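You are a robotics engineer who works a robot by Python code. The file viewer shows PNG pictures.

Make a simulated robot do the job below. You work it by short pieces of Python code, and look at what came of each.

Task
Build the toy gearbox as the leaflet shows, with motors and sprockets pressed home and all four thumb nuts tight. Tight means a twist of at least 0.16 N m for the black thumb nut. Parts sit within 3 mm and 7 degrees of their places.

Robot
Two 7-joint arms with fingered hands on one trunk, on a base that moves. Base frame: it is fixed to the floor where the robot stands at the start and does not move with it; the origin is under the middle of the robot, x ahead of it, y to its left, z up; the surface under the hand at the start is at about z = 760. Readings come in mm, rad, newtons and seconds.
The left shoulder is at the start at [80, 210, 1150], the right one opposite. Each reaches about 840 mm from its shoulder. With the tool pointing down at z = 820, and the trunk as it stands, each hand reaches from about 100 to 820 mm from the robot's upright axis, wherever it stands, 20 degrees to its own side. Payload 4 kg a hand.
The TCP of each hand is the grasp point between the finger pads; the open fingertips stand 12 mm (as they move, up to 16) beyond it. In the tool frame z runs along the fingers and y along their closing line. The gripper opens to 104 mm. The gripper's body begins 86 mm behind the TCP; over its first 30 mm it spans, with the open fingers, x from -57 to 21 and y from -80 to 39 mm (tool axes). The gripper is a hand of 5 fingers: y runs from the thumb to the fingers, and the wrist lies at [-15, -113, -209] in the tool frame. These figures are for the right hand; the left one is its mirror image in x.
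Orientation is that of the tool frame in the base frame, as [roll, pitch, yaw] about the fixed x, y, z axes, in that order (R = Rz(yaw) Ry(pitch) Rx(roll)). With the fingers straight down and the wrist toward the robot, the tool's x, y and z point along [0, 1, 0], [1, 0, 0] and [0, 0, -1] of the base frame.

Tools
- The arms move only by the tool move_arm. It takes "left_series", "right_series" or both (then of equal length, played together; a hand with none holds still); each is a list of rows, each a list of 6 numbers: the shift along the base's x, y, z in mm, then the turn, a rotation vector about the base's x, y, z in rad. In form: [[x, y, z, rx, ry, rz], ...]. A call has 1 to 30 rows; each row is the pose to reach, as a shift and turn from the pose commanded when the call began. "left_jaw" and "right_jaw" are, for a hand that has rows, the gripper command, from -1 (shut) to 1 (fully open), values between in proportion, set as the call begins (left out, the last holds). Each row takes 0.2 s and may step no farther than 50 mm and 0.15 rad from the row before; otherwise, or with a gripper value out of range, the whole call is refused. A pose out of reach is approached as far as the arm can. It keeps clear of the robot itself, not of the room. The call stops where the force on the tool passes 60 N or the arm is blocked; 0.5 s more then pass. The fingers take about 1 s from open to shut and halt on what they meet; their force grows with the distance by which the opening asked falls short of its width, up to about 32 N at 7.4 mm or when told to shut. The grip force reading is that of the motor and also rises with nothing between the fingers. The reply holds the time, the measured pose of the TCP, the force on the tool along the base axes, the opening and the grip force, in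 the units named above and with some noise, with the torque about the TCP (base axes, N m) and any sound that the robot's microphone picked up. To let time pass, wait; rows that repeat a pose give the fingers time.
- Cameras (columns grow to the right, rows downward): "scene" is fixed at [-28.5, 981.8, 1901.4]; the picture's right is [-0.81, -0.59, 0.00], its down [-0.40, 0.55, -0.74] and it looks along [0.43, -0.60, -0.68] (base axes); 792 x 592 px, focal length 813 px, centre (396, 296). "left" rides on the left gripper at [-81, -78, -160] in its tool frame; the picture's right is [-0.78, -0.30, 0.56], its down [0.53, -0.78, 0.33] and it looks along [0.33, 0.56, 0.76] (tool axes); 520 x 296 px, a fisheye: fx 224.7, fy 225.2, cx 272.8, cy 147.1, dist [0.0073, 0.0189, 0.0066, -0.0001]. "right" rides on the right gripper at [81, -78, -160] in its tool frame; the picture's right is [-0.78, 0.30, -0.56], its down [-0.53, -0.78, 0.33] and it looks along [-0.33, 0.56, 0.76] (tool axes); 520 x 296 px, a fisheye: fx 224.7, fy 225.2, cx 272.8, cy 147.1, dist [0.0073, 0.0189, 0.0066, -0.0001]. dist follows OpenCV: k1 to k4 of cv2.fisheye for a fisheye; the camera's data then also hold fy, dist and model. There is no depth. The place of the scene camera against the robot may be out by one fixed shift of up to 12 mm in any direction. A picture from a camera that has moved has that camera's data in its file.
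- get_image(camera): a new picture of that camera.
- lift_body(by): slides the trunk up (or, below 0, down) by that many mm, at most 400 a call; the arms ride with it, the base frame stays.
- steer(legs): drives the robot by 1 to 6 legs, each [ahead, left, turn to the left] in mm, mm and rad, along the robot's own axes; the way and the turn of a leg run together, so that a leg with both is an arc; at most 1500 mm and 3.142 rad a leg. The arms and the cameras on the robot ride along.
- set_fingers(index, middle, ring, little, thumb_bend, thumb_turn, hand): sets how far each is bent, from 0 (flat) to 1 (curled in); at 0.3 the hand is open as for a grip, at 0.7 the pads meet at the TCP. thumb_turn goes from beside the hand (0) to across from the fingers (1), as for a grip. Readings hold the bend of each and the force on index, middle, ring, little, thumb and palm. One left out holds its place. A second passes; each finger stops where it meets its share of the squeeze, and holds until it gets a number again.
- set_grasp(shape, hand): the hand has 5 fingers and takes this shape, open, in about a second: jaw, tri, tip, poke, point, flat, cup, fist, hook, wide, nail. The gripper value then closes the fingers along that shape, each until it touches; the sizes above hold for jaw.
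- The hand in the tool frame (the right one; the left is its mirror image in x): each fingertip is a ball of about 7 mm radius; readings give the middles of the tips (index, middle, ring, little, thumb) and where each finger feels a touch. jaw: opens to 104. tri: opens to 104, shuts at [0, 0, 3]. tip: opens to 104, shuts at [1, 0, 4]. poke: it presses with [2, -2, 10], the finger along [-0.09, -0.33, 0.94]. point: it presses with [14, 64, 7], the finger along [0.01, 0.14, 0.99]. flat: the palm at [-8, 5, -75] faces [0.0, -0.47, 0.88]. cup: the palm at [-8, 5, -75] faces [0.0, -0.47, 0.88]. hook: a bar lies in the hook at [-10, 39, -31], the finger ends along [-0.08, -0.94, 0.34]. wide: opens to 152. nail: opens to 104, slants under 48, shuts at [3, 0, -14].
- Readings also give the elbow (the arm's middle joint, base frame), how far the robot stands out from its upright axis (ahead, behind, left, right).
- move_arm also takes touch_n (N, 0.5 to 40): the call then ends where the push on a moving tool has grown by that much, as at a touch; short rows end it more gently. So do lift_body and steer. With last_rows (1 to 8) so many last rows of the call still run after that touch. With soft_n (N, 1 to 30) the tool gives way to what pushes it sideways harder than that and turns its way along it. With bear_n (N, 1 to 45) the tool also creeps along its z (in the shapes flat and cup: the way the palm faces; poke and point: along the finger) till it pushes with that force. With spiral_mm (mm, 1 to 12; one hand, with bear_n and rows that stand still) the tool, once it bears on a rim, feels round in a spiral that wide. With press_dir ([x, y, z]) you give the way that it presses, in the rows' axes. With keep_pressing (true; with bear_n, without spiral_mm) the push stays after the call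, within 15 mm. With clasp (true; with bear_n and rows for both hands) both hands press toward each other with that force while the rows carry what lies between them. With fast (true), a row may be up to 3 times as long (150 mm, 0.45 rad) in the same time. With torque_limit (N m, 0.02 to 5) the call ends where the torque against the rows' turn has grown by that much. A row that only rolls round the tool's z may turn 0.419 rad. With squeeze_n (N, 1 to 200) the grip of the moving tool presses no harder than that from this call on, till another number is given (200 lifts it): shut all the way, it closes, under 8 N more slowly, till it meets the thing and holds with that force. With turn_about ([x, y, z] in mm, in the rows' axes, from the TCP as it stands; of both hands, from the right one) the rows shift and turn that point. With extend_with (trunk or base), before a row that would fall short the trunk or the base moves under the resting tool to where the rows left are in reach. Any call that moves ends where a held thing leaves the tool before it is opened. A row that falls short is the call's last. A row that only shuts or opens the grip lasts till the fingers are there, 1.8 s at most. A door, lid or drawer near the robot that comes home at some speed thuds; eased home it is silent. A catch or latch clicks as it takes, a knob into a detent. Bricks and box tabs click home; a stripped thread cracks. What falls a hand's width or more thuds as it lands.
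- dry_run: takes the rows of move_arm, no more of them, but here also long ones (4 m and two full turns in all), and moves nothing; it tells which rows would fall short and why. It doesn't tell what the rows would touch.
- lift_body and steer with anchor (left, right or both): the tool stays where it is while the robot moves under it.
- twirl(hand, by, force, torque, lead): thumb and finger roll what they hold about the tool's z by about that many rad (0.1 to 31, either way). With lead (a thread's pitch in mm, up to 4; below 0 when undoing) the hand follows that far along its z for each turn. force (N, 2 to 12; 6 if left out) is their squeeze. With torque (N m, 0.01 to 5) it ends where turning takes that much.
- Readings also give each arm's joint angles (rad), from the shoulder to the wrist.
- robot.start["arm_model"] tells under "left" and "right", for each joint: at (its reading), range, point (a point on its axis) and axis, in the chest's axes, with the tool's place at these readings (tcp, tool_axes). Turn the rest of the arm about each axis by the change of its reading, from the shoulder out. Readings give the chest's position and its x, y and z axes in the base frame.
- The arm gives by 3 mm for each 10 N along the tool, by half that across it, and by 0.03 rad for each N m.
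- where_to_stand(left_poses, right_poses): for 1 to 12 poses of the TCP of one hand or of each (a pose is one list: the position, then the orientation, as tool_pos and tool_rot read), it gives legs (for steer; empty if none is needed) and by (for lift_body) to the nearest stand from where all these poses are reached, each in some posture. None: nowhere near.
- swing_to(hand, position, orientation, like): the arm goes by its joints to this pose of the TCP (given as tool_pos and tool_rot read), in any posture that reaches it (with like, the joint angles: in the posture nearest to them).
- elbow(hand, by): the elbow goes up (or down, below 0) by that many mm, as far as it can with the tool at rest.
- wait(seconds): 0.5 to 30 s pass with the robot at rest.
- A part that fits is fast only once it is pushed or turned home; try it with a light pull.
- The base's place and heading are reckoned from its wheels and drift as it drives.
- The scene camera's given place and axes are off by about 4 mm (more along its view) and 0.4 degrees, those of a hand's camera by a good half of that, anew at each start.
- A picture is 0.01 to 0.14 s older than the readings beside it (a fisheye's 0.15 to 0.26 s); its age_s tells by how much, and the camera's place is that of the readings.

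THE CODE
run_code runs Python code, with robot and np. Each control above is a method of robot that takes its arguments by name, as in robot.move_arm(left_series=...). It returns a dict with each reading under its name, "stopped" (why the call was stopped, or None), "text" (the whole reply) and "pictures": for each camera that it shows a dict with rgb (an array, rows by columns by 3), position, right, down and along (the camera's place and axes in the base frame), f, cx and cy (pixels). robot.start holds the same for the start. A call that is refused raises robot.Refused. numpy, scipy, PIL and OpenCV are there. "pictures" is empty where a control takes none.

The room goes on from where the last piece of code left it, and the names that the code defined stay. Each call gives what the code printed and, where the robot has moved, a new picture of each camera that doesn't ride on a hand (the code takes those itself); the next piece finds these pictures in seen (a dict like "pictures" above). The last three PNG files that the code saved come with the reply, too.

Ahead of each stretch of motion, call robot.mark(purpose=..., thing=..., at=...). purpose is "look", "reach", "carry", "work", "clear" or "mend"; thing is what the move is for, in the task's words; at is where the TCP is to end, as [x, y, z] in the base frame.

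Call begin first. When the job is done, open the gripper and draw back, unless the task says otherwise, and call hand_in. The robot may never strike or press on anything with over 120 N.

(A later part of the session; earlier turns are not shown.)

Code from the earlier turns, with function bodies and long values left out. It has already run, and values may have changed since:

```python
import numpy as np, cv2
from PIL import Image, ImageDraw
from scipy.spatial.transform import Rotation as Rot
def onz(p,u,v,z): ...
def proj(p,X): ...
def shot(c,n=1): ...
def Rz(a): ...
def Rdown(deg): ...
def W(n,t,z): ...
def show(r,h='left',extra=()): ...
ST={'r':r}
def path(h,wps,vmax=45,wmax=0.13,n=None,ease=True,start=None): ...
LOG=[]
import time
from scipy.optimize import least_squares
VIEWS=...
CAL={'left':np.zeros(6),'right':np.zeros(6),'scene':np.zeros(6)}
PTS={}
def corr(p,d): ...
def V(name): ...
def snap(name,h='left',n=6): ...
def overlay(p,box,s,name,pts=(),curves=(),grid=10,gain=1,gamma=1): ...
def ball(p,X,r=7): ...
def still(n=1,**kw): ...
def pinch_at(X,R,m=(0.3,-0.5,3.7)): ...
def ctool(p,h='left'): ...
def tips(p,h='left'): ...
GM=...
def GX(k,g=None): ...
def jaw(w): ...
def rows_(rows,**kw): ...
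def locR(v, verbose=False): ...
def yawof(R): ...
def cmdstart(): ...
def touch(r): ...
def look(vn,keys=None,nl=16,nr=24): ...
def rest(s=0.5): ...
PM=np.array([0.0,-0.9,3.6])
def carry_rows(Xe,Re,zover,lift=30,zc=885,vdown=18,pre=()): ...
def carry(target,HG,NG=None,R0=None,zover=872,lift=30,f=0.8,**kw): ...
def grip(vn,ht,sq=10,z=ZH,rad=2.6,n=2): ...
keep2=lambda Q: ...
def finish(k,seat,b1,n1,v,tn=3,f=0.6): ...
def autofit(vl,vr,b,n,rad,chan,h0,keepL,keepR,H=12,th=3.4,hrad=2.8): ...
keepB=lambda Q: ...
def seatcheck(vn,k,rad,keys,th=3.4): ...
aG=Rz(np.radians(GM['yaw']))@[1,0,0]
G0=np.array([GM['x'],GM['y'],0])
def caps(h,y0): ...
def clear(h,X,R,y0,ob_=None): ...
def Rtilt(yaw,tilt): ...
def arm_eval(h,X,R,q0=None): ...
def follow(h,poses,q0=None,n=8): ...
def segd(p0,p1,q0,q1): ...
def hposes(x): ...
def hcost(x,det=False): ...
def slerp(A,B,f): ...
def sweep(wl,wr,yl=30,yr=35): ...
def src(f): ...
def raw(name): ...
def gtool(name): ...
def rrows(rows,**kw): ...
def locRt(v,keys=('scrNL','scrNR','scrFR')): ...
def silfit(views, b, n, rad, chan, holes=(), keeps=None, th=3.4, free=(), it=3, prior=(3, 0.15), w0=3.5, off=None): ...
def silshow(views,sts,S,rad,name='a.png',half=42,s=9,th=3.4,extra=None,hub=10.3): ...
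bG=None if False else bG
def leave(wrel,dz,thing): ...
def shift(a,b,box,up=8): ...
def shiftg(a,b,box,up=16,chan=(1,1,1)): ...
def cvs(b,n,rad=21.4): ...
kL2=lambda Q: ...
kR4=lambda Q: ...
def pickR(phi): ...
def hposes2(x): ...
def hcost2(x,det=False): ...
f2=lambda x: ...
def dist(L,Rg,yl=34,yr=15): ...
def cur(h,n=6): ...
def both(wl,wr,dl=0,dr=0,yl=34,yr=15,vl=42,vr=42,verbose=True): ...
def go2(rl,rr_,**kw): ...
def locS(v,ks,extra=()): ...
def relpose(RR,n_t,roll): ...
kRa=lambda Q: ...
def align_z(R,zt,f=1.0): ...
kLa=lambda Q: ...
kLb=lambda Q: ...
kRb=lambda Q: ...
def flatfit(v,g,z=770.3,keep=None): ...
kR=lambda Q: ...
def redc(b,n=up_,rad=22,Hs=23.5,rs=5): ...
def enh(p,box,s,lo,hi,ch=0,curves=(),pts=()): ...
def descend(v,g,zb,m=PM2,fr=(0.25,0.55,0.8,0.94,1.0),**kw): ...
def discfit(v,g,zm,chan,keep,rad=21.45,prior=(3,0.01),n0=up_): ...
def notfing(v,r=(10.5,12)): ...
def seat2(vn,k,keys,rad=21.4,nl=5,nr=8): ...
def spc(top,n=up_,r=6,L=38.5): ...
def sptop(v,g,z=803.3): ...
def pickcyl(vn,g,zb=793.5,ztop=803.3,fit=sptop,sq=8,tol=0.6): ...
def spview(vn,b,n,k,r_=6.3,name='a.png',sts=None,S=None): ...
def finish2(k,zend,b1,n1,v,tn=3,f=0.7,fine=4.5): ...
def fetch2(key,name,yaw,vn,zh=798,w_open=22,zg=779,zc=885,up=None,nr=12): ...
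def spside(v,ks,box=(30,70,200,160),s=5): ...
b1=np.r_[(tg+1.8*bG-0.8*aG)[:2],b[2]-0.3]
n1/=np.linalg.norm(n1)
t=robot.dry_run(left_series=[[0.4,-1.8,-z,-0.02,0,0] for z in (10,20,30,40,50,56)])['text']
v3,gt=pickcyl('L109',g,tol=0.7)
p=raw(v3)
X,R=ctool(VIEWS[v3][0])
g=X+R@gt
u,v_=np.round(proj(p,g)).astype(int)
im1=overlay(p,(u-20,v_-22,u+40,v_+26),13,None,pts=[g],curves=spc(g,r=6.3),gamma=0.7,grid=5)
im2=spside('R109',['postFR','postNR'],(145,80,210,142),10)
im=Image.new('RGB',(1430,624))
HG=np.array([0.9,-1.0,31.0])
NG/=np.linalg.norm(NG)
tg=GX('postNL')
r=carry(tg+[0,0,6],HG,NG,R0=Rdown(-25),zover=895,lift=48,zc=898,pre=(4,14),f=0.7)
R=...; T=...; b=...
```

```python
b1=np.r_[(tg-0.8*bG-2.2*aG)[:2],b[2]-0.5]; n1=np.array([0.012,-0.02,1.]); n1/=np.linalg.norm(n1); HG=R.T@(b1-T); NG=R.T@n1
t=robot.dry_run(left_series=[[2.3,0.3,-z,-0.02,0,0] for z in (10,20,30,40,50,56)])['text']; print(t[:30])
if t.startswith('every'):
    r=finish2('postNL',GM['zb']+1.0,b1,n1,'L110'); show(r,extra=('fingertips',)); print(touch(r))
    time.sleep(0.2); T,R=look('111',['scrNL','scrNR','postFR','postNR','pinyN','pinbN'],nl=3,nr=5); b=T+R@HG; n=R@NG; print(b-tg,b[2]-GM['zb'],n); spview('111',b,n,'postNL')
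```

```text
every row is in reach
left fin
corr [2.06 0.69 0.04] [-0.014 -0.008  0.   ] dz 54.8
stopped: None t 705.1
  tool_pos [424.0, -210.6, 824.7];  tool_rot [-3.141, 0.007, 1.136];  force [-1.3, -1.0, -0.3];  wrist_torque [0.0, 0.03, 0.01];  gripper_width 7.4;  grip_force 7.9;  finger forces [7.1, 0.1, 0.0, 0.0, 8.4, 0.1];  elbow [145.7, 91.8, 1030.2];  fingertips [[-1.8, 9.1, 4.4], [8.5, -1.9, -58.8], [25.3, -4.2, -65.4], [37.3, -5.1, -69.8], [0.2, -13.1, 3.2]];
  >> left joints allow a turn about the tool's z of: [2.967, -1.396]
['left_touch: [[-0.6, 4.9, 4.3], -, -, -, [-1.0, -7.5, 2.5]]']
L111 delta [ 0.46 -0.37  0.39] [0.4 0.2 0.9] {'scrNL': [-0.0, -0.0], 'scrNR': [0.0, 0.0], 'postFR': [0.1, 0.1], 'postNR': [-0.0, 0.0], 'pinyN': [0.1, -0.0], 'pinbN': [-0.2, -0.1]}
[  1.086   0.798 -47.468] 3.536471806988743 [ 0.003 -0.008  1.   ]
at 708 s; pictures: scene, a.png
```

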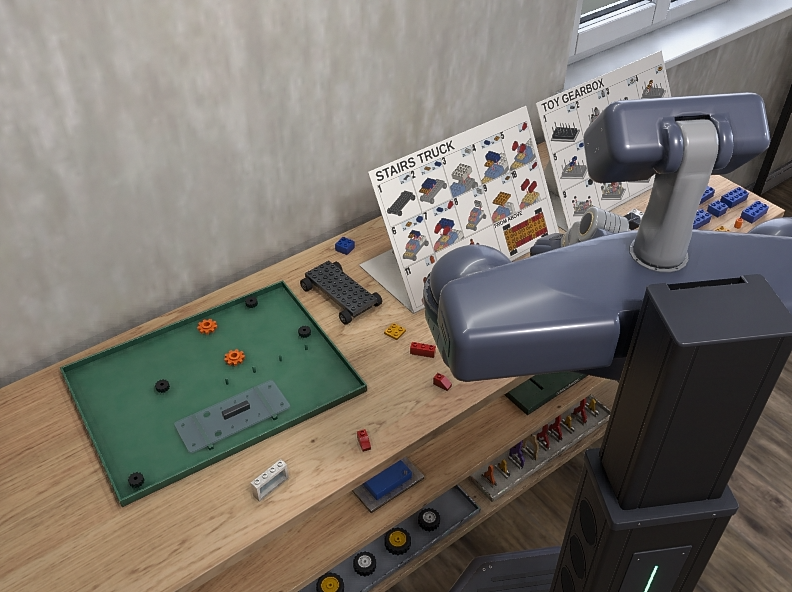

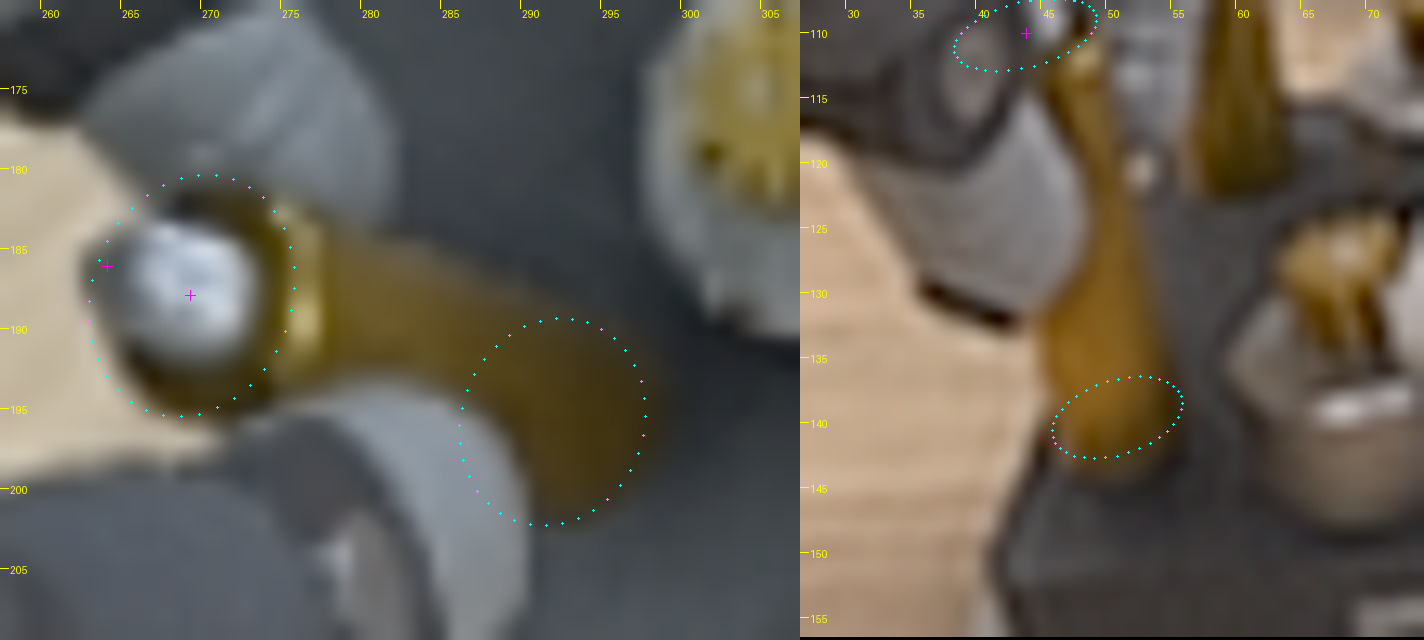

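```python
s=shot('scene',16); VIEWS['S2']=(s,'scene',1); sc=corr(s,CAL['scene'])
ck=['cvFR','cvNR','cvFL','cvNL','cvbF','cvbN','cvs1','cvs2','cvs3']
overlay(sc,(168,372,298,458),10,'a.png',pts=[PTS[k] for k in ck],gamma=0.8)
cc=np.mean([PTS[k] for k in ck[:4]],0); print(cc)
for v in VIEWS:
    if VIEWS[v][1]=='left':
        p=raw(v); d=cc-p['position']; uv=proj(p,cc)
        if np.linalg.norm(d)<420 and 10<uv[0]<510 and 5<uv[1]<290: print(v,uv.round(),round(np.linalg.norm(d)),(d/np.linalg.norm(d)).round(2),end=' | ')
```

```text
[735.077 397.587 774.251]
L33 [176. 222.] 341 [ 0.53  0.66 -0.54] | L34 [163. 221.] 329 [ 0.55  0.68 -0.48] | L35 [162. 221.] 329 [ 0.55  0.68 -0.48] | L36 [168. 222.] 334 [ 0.54  0.68 -0.51] | L37 [168. 222.] 334 [ 0.54  0.68 -0.51] | L99 [192. 290.] 346 [ 0.26  0.77 -0.58] | L100 [192. 290.] 346 [ 0.26  0.77 -0.58] | L106 [254. 287.] 264 [ 0.18  0.61 -0.77] | L109 [297. 279.] 231 [ 0.11  0.48 -0.87] | L109x [297. 279.] 231 [ 0.11  0.48 -0.87] | L109b [280. 284.] 211 [ 0.13  0.54 -0.83] | L109c [280. 287.] 211 [ 0.12  0.54 -0.83] |
at 714 s; pictures: a.png
```

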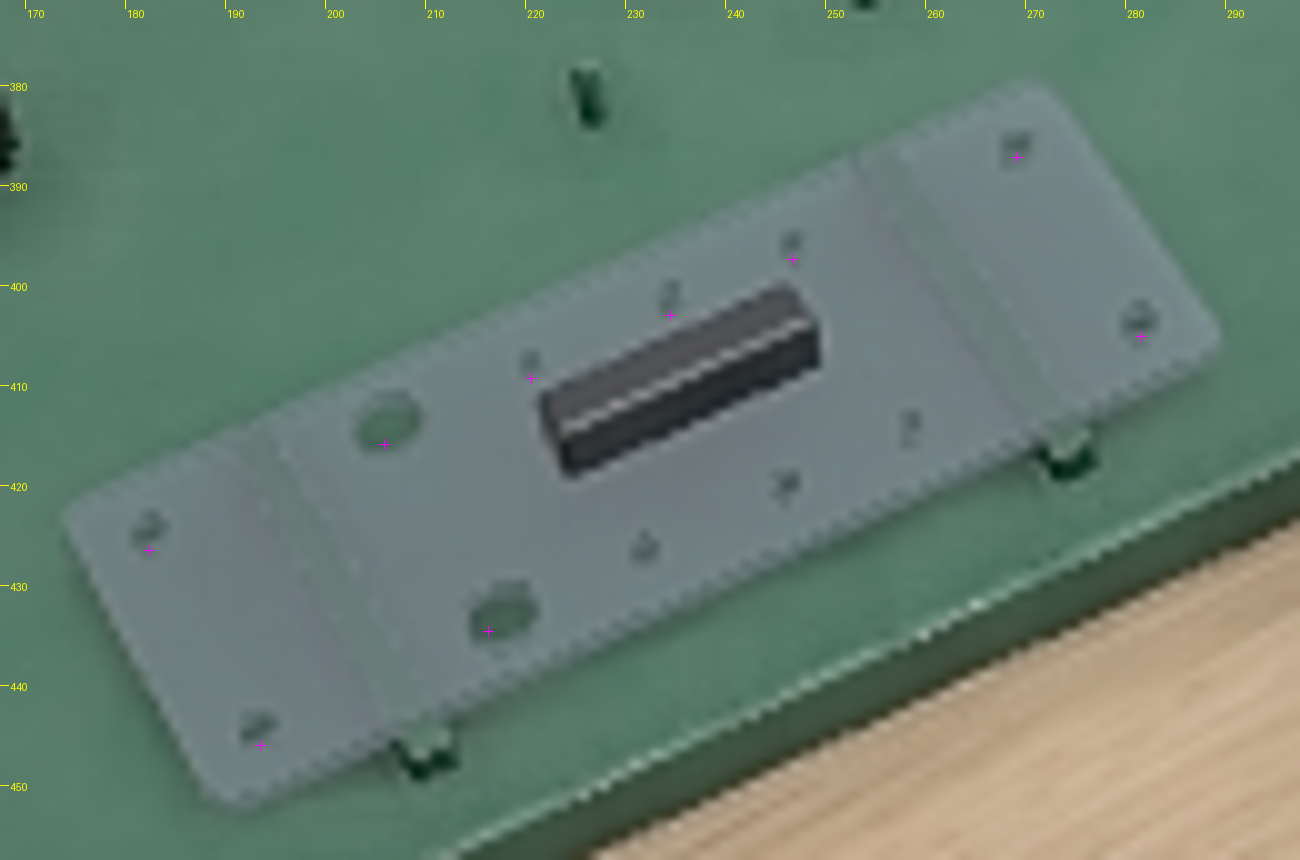

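```python
sc=dict(V('S0')); sc['rgb']=s['rgb']
Ld=(PTS['cvFL']+PTS['cvNL']-PTS['cvFR']-PTS['cvNR']); Ld[2]=0; Ld/=np.linalg.norm(Ld); Wd=np.array([Ld[1],-Ld[0],0]); print(np.degrees(np.arctan2(Ld[1],Ld[0])))
loc=lambda P:np.round([(P-cc)@Ld,(P-cc)@Wd,P[2]],1)
for k in ck: print(k,loc(PTS[k]),proj(sc,PTS[k]).round(1))
for uv in ((224.6,419.3),(249.6,407.8)): print('foot',loc(onz(sc,*uv,774.25)))
for z in (786,788,790): print(z,[loc(onz(sc,*uv,z)).tolist() for uv in ((221.3,410.8),(246.0,399.8),(249.2,403.5),(223.8,414.6))])
print('corners',[loc(onz(sc,*uv,774.25)).tolist() for uv in ((172.7,422.6),(271,378.5),(290.7,405.3),(189.5,452.5))])
for uv in ((232,426.2),(246.2,419.9),(258.5,414.2)): print(loc(onz(sc,*uv,774.25)))
im1=overlay(raw('L109x'),(225,225,375,296),9,None,gamma=0.8); im2=overlay(raw('L106'),(185,225,335,296),9,None,gamma=0.8)
im=Image.new('RGB',(1350,1280)); im.paste(im1,(0,0)); im.paste(im2,(0,640)); im.save('a.png')
```

```text
68.31778667067631
cvFR [-84.   25.  774.3] [269.1 386. ]
cvNR [-83.9 -25.  774.2] [281.4 403.9]
cvFL [ 84.   24.9 774.3] [182.3 424.9]
cvNL [ 83.9 -24.9 774.2] [193.2 444.4]
cvbF [ 40.   25.1 774.1] [205.8 414.4]
cvbN [ 41.3 -23.4 774.3] [216.  433.1]
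cvs1 [-38.9  24.9 774.4] [246.6 396.1]
cvs2 [-14.9  24.8 774.4] [234.4 401.6]
cvs3 [ 12.1  24.8 774.3] [220.5 407.8]
foot [ 16.5  -3.2 774.2]
foot [-31.8  -2.9 774.2]
786 [[16.1, 7.9, 786.0], [-31.3, 7.7, 786.0], [-32.4, -3.1, 786.0], [15.9, -2.4, 786.0]]
788 [[16.6, 6.2, 788.0], [-30.7, 6.0, 788.0], [-31.9, -4.8, 788.0], [16.3, -4.0, 788.0]]
790 [[17.0, 4.6, 790.0], [-30.2, 4.4, 790.0], [-31.4, -6.5, 790.0], [16.7, -5.7, 790.0]]
corners [[96.4, 38.7, 774.2], [-94.9, 39.8, 774.2], [-96.5, -37.0, 774.2], [95.9, -37.6, 774.2]]
[ 11.8 -24.3 774.2]
[-15.1 -24.8 774.2]
[-38.9 -24.7 774.2]
at 714 s; pictures: a.png
```

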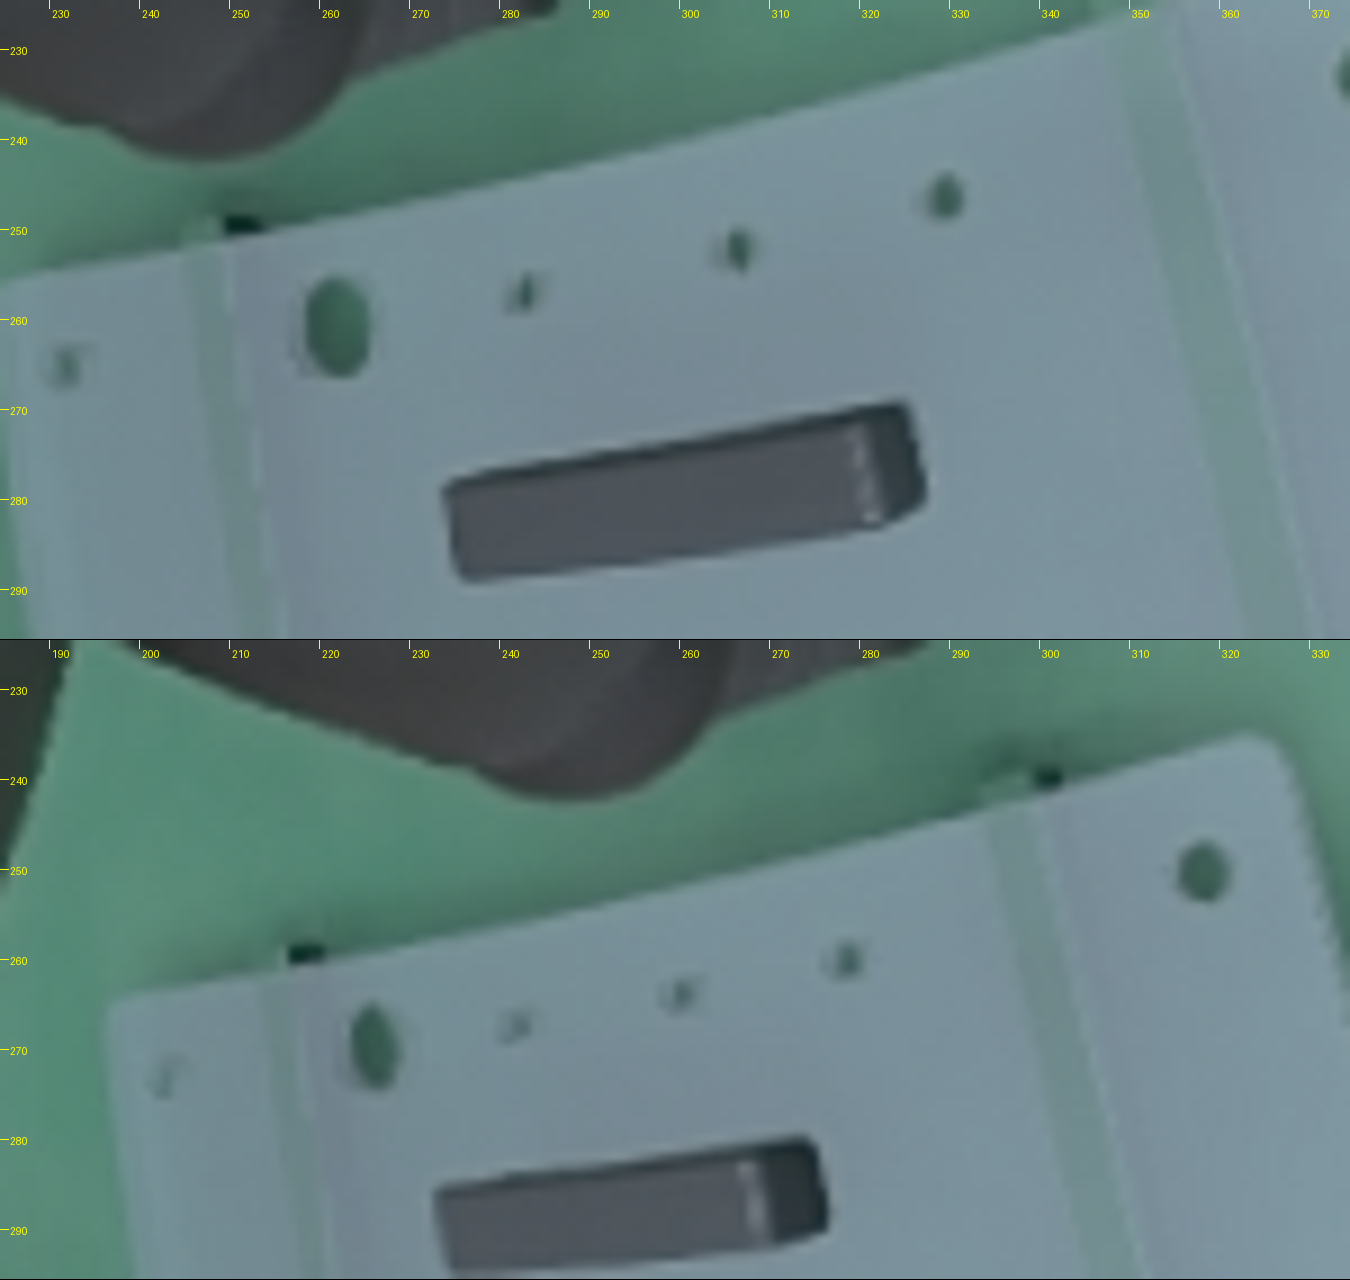

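```python
yP=68.3; hc=cc-8*Ld; RPk=Rdown(yP); Xh=pinch_at([hc[0],hc[1],803],RPk,m=PM)
X0,R0=cmdstart(); X1=X0+[0,0,38]
w=[(X1,R0),(np.r_[(X0+70*bG+10*aG)[:2],885],Rdown(-22)),(W(545,200,890),Rdown(0)),(W(575,480,865),Rdown(52)),(Xh+[-2,-8,25],RPk),(Xh,RPk)]
rows=path('left',w,start=(X0,R0),vmax=46); print(len(rows)); print(robot.dry_run(left_series=rows.tolist())['text'][:400])
def rel_rows(poses,start):
    return [np.r_[X-start[0],Rot.from_matrix(R@start[1].T).as_rotvec()].tolist() for X,R in poses]
# pick, then the way to the gearbox
Xp=Xh-[0,0,20]; Xg=np.r_[(G0+8*bG)[:2],870]
ps=[(X1,R0),(W(545,200,890),Rdown(0)),(W(575,480,865),Rdown(52)),(Xp,RPk),(Xp+[0,0,60],RPk),(W(520,400,880),Rdown(25)),(W(485,200,890),Rdown(-30)),(W(485,0,890),Rdown(-85)),(Xg,Rdown(-103.8)),(Xg-[0,0,28],Rdown(-103.8))]
print(robot.dry_run(left_series=rel_rows(ps,(X0,R0)))['text'][:600])
```

```text
19
every row is in reach
left fingertips at the last pose, as now bent (base frame): [[737.0, 398.0, 801.0], [725.0, 391.0, 864.0], [707.0, 396.0, 870.0], [697.0, 399.0, 875.0], [728.0, 378.0, 802.0]]
every row is in reach
left fingertips at the last pose, as now bent (base frame): [[425.0, -299.0, 837.0], [437.0, -290.0, 900.0], [455.0, -293.0, 906.0], [466.0, -294.0, 911.0], [432.0, -278.0, 838.0]]
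at 720 s; pictures: scene
```

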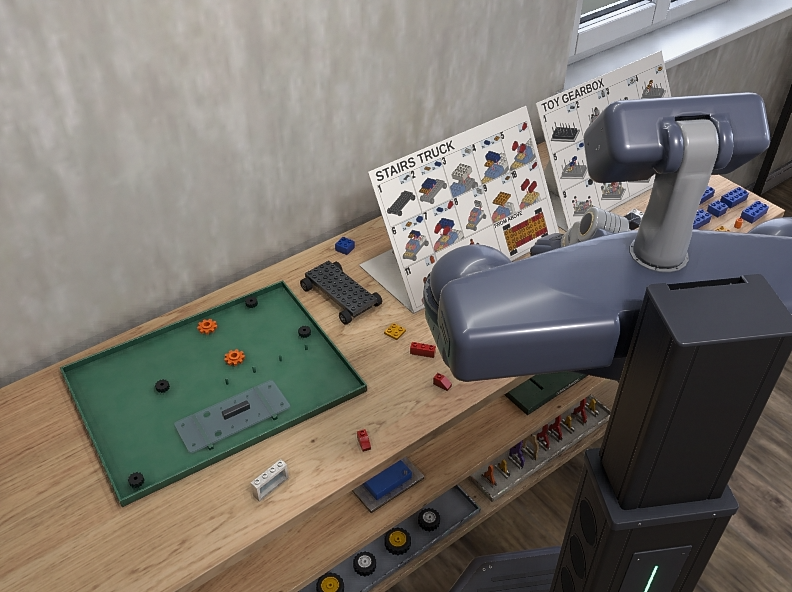

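```python
leave(22,38,'fourth brass spacer')
robot.mark(purpose='reach',thing='cover',at=[round(hc[0]),round(hc[1]),787])
X0,R0=cmdstart()
w=[(X0+[0,0,12],R0),(np.r_[(X0+70*bG+10*aG)[:2],888],Rdown(-22)),(W(545,200,890),Rdown(0)),(W(575,470,865),Rdown(52)),(Xh+[-2,-8,25],RPk),(Xh,RPk)]
rows=path('left',w,start=(X0,R0),vmax=46); t=robot.dry_run(left_series=rows.tolist())['text']; assert t.startswith('every')
rows_(rows,left_jaw=jaw(62)); r=rest(); show(r,extra=('fingertips','joint angles'))
snap('L112',n=10); snap('R112','right',14); locR('R112')
def hbox(c,L,W_,z0,z1,l0=-32,l1=16.3,hw=5):
    P=[]
    for z in (z0,z1):
        for a_,b_ in (((l0,-hw),(l1,-hw)),((l1,-hw),(l1,hw)),((l1,hw),(l0,hw)),((l0,hw),(l0,-hw))):
            for t in np.linspace(0,1,12): q=np.array(a_)*(1-t)+np.array(b_)*t; P.append(np.r_[(c+q[0]*L+q[1]*W_)[:2],z])
    return np.array(P)
CH={'pFR':(-83.7,25),'pNR':(-83.7,-25),'pFL':(83.7,25),'pNL':(83.7,-25),'bF':(38.8,25),'bN':(38.8,-25),'s1F':(-38.7,25),'s2F':(-14.9,25),'s3F':(12,25),'s1N':(-38.7,-25),'s2N':(-14.9,-25),'s3N':(12,-25)}
p=raw('L112')
overlay(p,(180,70,400,296),5,'a.png',pts=[cc+l*Ld+w_*Wd for l,w_ in CH.values()],curves=[hbox(cc,Ld,Wd,774.25,788)],gamma=0.8)
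spside('R112',['postFR','postNR','postFL','postNL'],(25,70,205,165),8).save('b.png')
```

```text
left at [422.9, -211.6, 860.8] None [0.0, 0.0, 0.0, 0.1, 0.0, 0.0]
stopped: None t 735.9
  tool_pos [733.1, 390.7, 806.8];  tool_rot [-3.14, -0.002, 2.76];  force [-0.3, 0.4, -0.6];  wrist_torque [-0.01, -0.02, 0.03];  gripper_width 61.3;  grip_force 0.1;  finger forces [0.0, 0.0, 0.0, 0.0, 0.1, 0.1];  elbow [481.1, 65.1, 1011.2];  fingertips [[0.0, 37.7, 4.0], [9.0, -3.6, -46.9], [24.8, -7.8, -54.4], [36.5, -8.1, -61.8], [0.1, -38.9, 3.5]];  joint angles [-0.129, 1.115, 1.662, 1.712, -1.382, -0.962, 0.471];
at 743 s; pictures: scene, a.png, b.png
```

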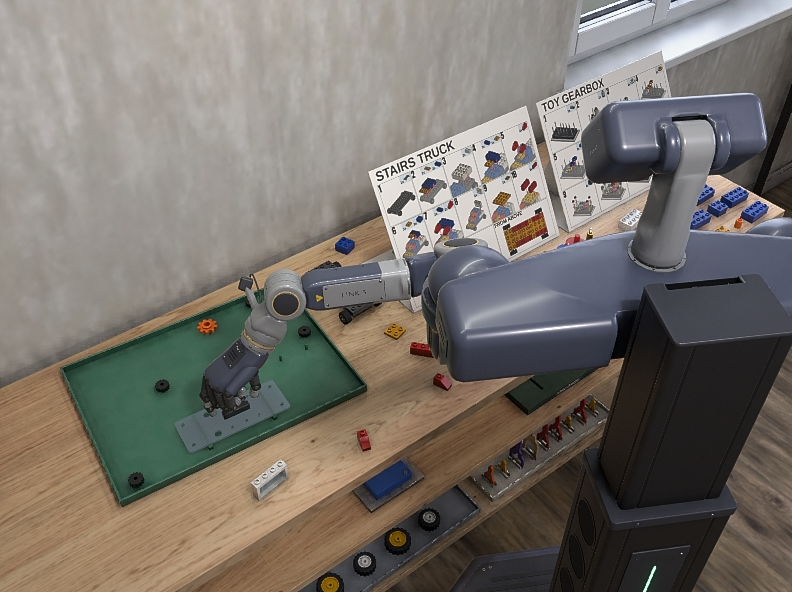

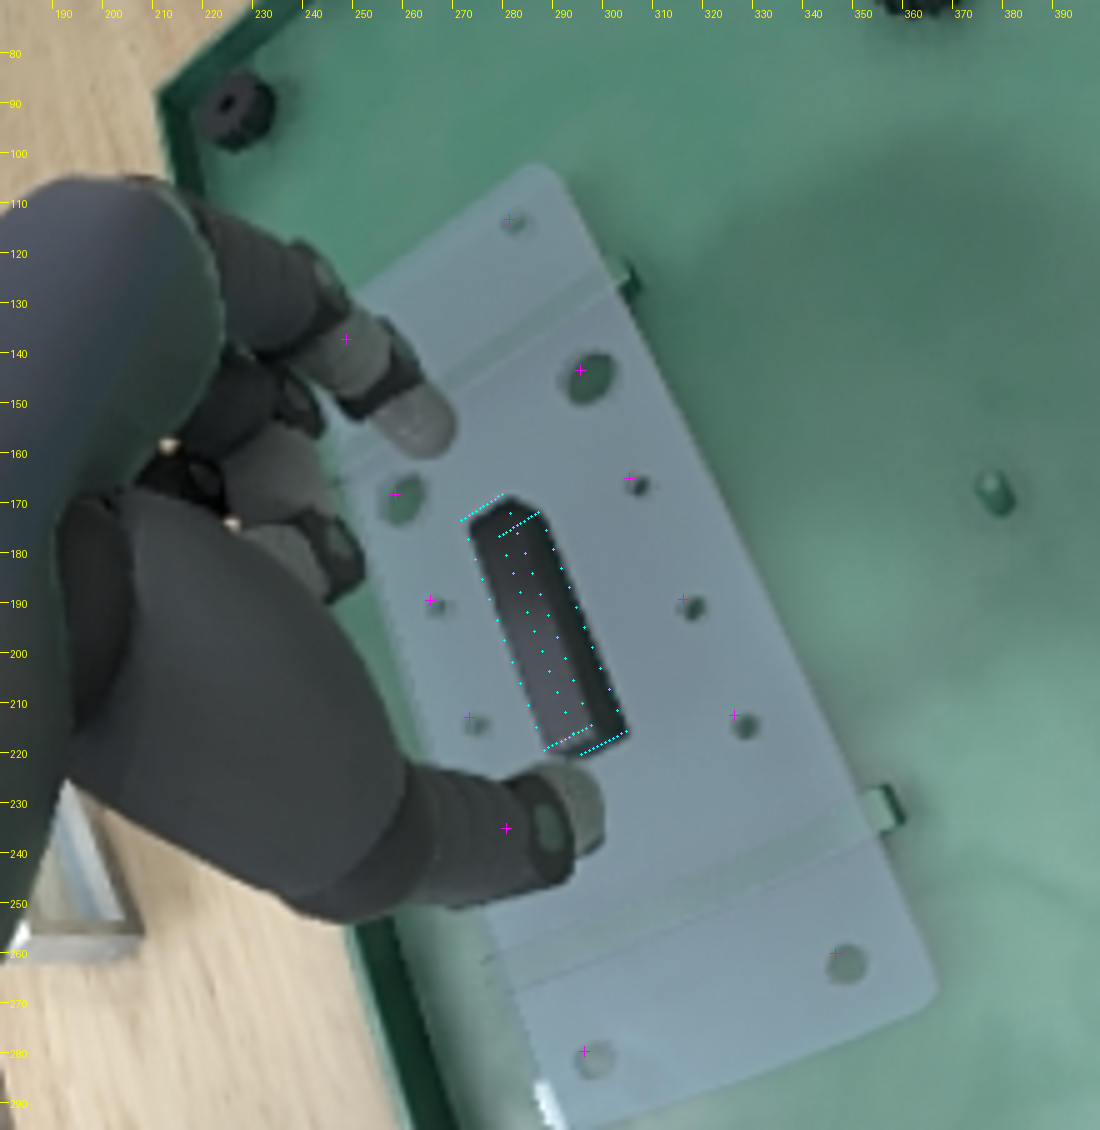

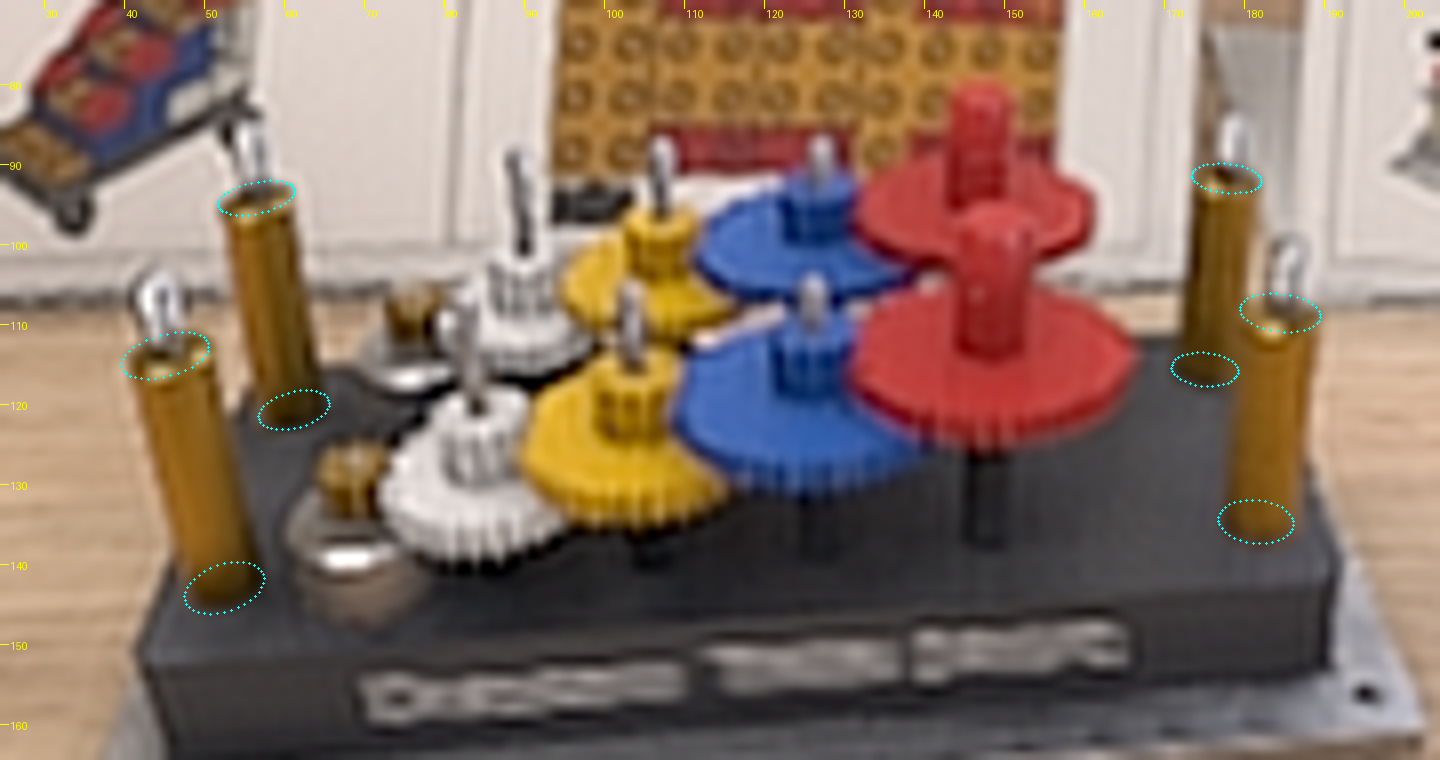

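```python
def cpt(x,l,w_,h=0):
    # x: middle of the plate (mid-thickness), yaw of L, tilts
    Rc=Rot.from_rotvec([x[4],x[5],0]).as_matrix()@Rz(x[3]); return x[:3]+Rc@np.array([l,-w_,h])
def holeobs(p,x,ks,chan=None,off=(0,0)):
    ob={}
    for k in ks:
        X=cpt(x,*CH[k]); rp={'p':3.6,'b':6,'s':2.6}[k[0]]*225/np.linalg.norm(X-p['position']); uv=proj(p,X)+off
        for _ in range(3):
            u,v=np.round(uv).astype(int); R_=int(rp+3); I=p['rgb'][v-R_:v+R_+1,u-R_:u+R_+1]; yy,xx=np.mgrid[v-R_:v+R_+1,u-R_:u+R_+1]; rr=np.hypot(xx-uv[0],yy-uv[1])
            bg=np.median(I[(rr>rp+1.2)&(rr<rp+3)],0); w_=np.linalg.norm(I-bg,axis=2); w_=np.clip((w_-0.25*np.percentile(w_[rr<rp+1],90))/(0.45*np.percentile(w_[rr<rp+1],90)),0,1)*(rr<rp+1.3)
            uv=np.array([(w_*xx).sum(),(w_*yy).sum()])/w_.sum()
        ob[k]=uv
    return ob
def cfit(p,x0,ob,prior=(3,3,3,0.05,0.05,0.05)):
    f=lambda x:np.r_[np.concatenate([(proj(p,cpt(x,*CH[k]))-uv)/0.3 for k,uv in ob.items()]),(x-x0)/np.array(prior)]
    o=least_squares(f,x0,loss='soft_l1',x_scale=[1,1,1,.01,.01,.01]); sd=np.sqrt(np.diag(np.linalg.inv(o.jac.T@o.jac)))
    print('cfit',o.x[:3].round(2),round(np.degrees(o.x[3]),2),o.x[4:].round(3),'sd',sd.round(3),{k:(proj(p,cpt(o.x,*CH[k]))-uv).round(1).tolist() for k,uv in ob.items()}); return o.x
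x0=np.r_[cc[:2],772.3,np.radians(68.3),0,0]; ksP=['pFR','pNR','pFL','bF','bN','s1F','s2F','s3F','s2N','s3N','s1N']
ob=holeobs(p,x0,ksP,off=np.array([1,1])); xc=cfit(p,x0,ob); xc2=cfit(p,x0,ob,prior=(3,3,0.7,0.05,0.002,0.002))
def hboxx(x,l0=-32,l1=16.3,hw=5,h0=2,h1=16):
    P=[]
    for h in (h0,h1):
        for a_,b_ in (((l0,-hw),(l1,-hw)),((l1,-hw),(l1,hw)),((l1,hw),(l0,hw)),((l0,hw),(l0,-hw))):
            for t in np.linspace(0,1,10): q=np.array(a_)*(1-t)+np.array(b_)*t; P.append(cpt(x,q[0],q[1],h))
    return np.array(P)
overlay(p,(255,150,335,235),11,'a.png',pts=[cpt(xc2,*CH[k]) for k in CH],curves=[hboxx(xc2)],gamma=0.7)
```

```text
cfit [735.09 395.19 773.14] 68.04 [ 0.007 -0.005] sd [0.15  0.21  0.421 0.003 0.008 0.008] {'pFR': [-0.1, -0.1], 'pNR': [0.2, -0.1], 'pFL': [0.2, -0.2], 'bF': [-0.0, -0.1], 'bN': [-0.2, 0.2], 's1F': [-0.2, -0.2], 's2F': [0.1, 0.0], 's3F': [0.1, 0.1], 's2N': [0.2, 0.0], 's3N': [0.0, 0.0], 's1N': [-4.7, 0.5]}
cfit [735.14 395.2  773.19] 68.17 [ 0.001 -0.001] sd [0.134 0.197 0.364 0.002 0.002 0.002] {'pFR': [-0.1, -0.2], 'pNR': [0.0, 0.0], 'pFL': [0.4, 0.0], 'bF': [0.1, 0.0], 'bN': [-0.1, 0.3], 's1F': [-0.3, -0.4], 's2F': [0.1, -0.1], 's3F': [0.1, 0.0], 's2N': [0.2, 0.0], 's3N': [0.0, 0.0], 's1N': [-4.8, 0.4]}
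at 743 s; pictures: a.png
```

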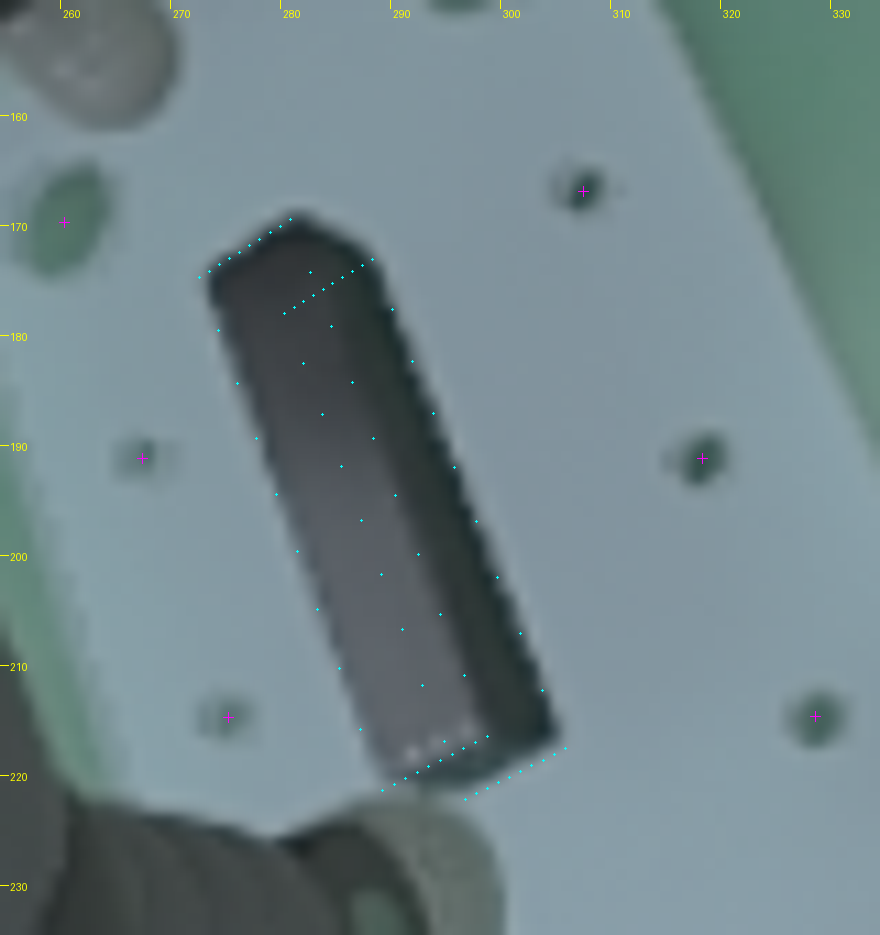

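```python
X,R=ctool(L112); gh=cpt(xc2,-7.2,0,2); d=pinch_at([gh[0],gh[1],gh[2]+8.3+1.2],R,m=(0.3,-0.6,3.7))-X; print(d)
r=rows_([[d[0],d[1],d[2]*0.35],[d[0],d[1],d[2]*0.65],[d[0],d[1],d[2]*0.88]]+[[d[0],d[1],d[2]-k*0.8] for k in range(0,4)],touch_n=1.5)
show(r,extra=('fingertips',)); print(touch(r)); r=rest(); print(r['left_force'],r['left_tool_pos'],touch(r))
snap('L113',n=6); p=raw('L113'); X,R=ctool(L113); ksP=['pFR','pFL','bF','s1F','s2F','s3F','s2N']
ob=holeobs(p,xc2,ksP); xc3=cfit(p,xc2,ob,prior=(3,3,2,0.05,0.005,0.005)); print('handle mid in tool',R.T@(cpt(xc3,-7.2,0,2)-X),'yaw',np.degrees(xc3[3])-yawof(R))
overlay(p,(235,120,375,296),6,'a.png',pts=[cpt(xc3,*CH[k]) for k in CH],curves=[hboxx(xc3,-30.7,16.5,5,2,15.3)]+[ball(p,t) for t in tips(L113)[[0,4]]],gamma=0.7)
```

```text
[ -1.604  -1.82  -17.732]
stopped: stopped in row 7 (left hand): the force on the tool changed by as much as was asked; the commanded pose now lies on the row's line, as far along as the tool got t 747.5
  tool_pos [731.4, 389.0, 787.7];  tool_rot [3.141, 0.0, 2.76];  force [-0.5, -0.4, 1.6];  wrist_torque [0.0, -0.01, 0.01];  gripper_width 61.3;  grip_force 0.1;  finger forces [1.2, 0.1, 0.0, 0.0, 0.0, 0.0];  elbow [477.4, 67.5, 1001.4];  fingertips [[0.0, 37.7, 4.0], [9.0, -3.6, -46.9], [24.8, -7.8, -54.4], [36.5, -8.1, -61.8], [0.1, -38.9, 3.5]];
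  >> left joints allow a turn about the tool's z of: [2.269, -2.443]
  >> stopped in row 7 (left hand): the force on the tool changed by as much as was asked; the commanded pose now lies on the row's line, as far along as the tool got
['left_touch: [[-3.2, 41.4, 11.9], -, -, -, -]']
[-0.3, -0.2, 1.0] [731.4, 389.0, 787.7] ['left_touch: [[-2.8, 40.9, 12.4], -, -, -, -]']
cfit [733.72 395.31 774.21] 68.26 [ 0.002 -0.   ] sd [0.134 0.245 0.435 0.002 0.004 0.004] {'pFR': [-0.1, 0.0], 'pFL': [0.0, -0.0], 'bF': [-0.1, -0.0], 's1F': [-0.0, -0.2], 's2F': [-0.0, 0.0], 's3F': [0.2, 0.0], 's2N': [0.0, 0.2]}
handle mid in tool [ 0.128 -0.222 11.452] yaw 0.07619013973369704
at 750 s; pictures: scene, a.png
```

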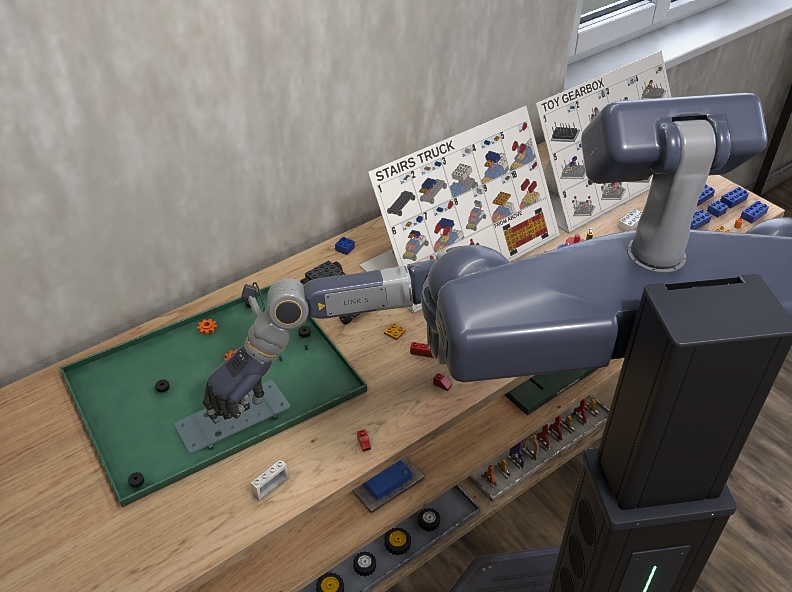

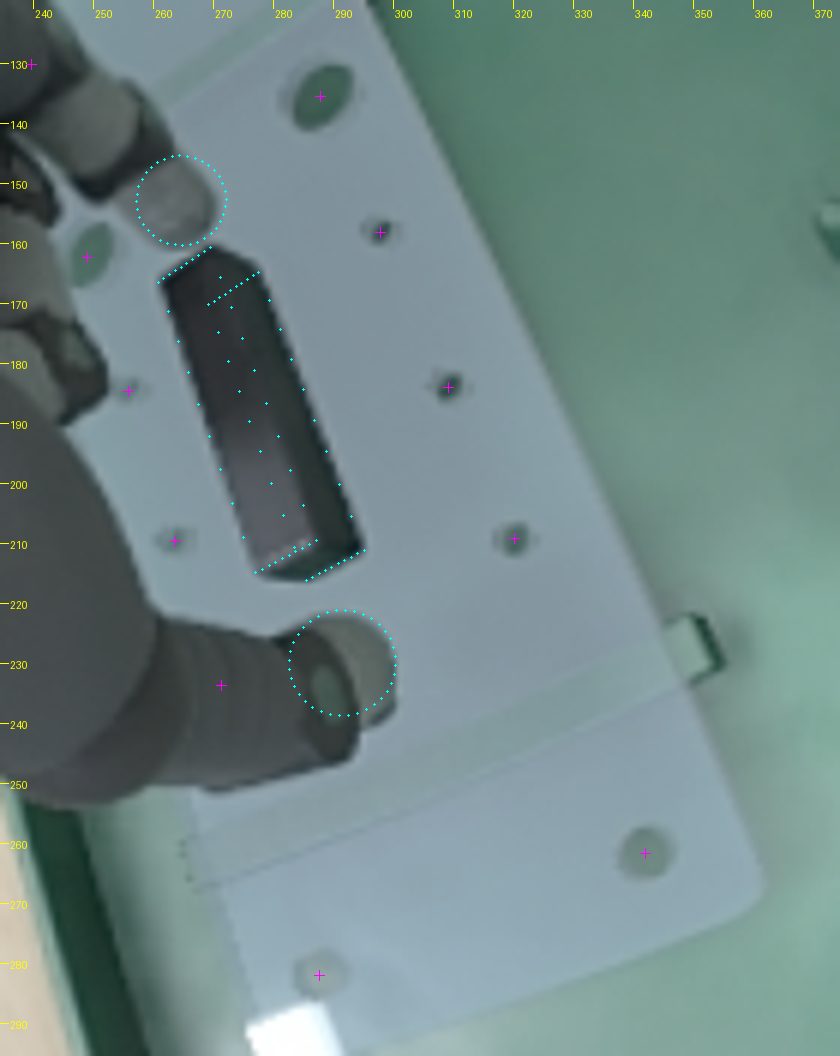

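```python
r=still(2,left_jaw=-1,squeeze_n=15); r=rest(); show(r,extra=('fingertips',)); print(touch(r))
if min(r['left_finger forces'][0],r['left_finger forces'][4])>8:
    robot.mark(purpose='carry',thing='cover',at=[428,-290,843])
    r=rows_([[0,0,3],[0,0,8],[0,0,14]]); r=rest(); show(r,extra=('fingertips',)); print(touch(r))
    snap('L114',n=6); p=raw('L114'); X2,R2=ctool(L114); x1=xc3.copy(); x1[:3]+=X2-X
    ob=holeobs(p,x1,ksP); xc4=cfit(p,x1,ob,prior=(3,3,2,0.05,0.05,0.05)); print('handle mid in tool',R2.T@(cpt(xc4,-7.2,0,2)-X2),'yaw',np.degrees(xc4[3])-yawof(R2))
    overlay(p,(235,90,375,296),5,'a.png',pts=[cpt(xc4,*CH[k]) for k in CH],curves=[hboxx(xc4,-30.7,16.5,5,2,15.3)]+[ball(p,t) for t in tips(L114)[[0,4]]],gamma=0.7)
```

```text
stopped: None t 754.3
  tool_pos [731.4, 389.3, 787.9];  tool_rot [3.14, 0.0, 2.761];  force [-0.3, 0.9, 1.3];  wrist_torque [0.06, -0.04, 0.05];  gripper_width 44.9;  grip_force 15.1;  finger forces [15.0, 0.0, 0.0, 0.0, 13.2, 0.0];  elbow [477.4, 67.5, 1001.4];  fingertips [[-0.4, 32.3, 3.5], [8.7, -4.4, -52.7], [25.1, -7.0, -61.1], [36.2, -7.5, -67.1], [0.0, -27.5, 3.0]];
['left_touch: [[-1.1, 29.2, 5.3], -, -, -, [0.4, -21.9, 3.3]]']
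stopped: None t 756.2
  tool_pos [730.6, 388.0, 802.7];  tool_rot [-3.138, 0.002, 2.761];  force [0.2, -0.3, -0.6];  wrist_torque [-0.04, 0.0, 0.0];  gripper_width 44.8;  grip_force 14.9;  finger forces [13.4, 0.1, 0.0, 0.1, 13.6, 0.0];  elbow [476.8, 65.1, 1010.7];  fingertips [[-1.1, 31.8, 3.6], [9.4, -2.8, -57.7], [24.8, -5.4, -65.1], [36.9, -6.9, -70.8], [0.0, -27.5, 3.0]];
['left_touch: [[-1.8, 28.0, 4.2], -, -, -, [-0.4, -22.3, 3.5]]']
cfit [733.94 397.67 788.08] 68.61 [0.001 0.005] sd [0.155 0.314 0.532 0.003 0.009 0.01 ] {'pFR': [-0.0, -0.1], 'pFL': [0.1, -0.1], 'bF': [-0.3, -0.1], 's1F': [-0.0, -0.1], 's2F': [-0.0, 0.0], 's3F': [0.3, 0.1], 's2N': [-0.1, 0.4]}
handle mid in tool [-0.457  1.805 12.025] yaw 0.43993933658735784
at 758 s; pictures: scene, a.png
```

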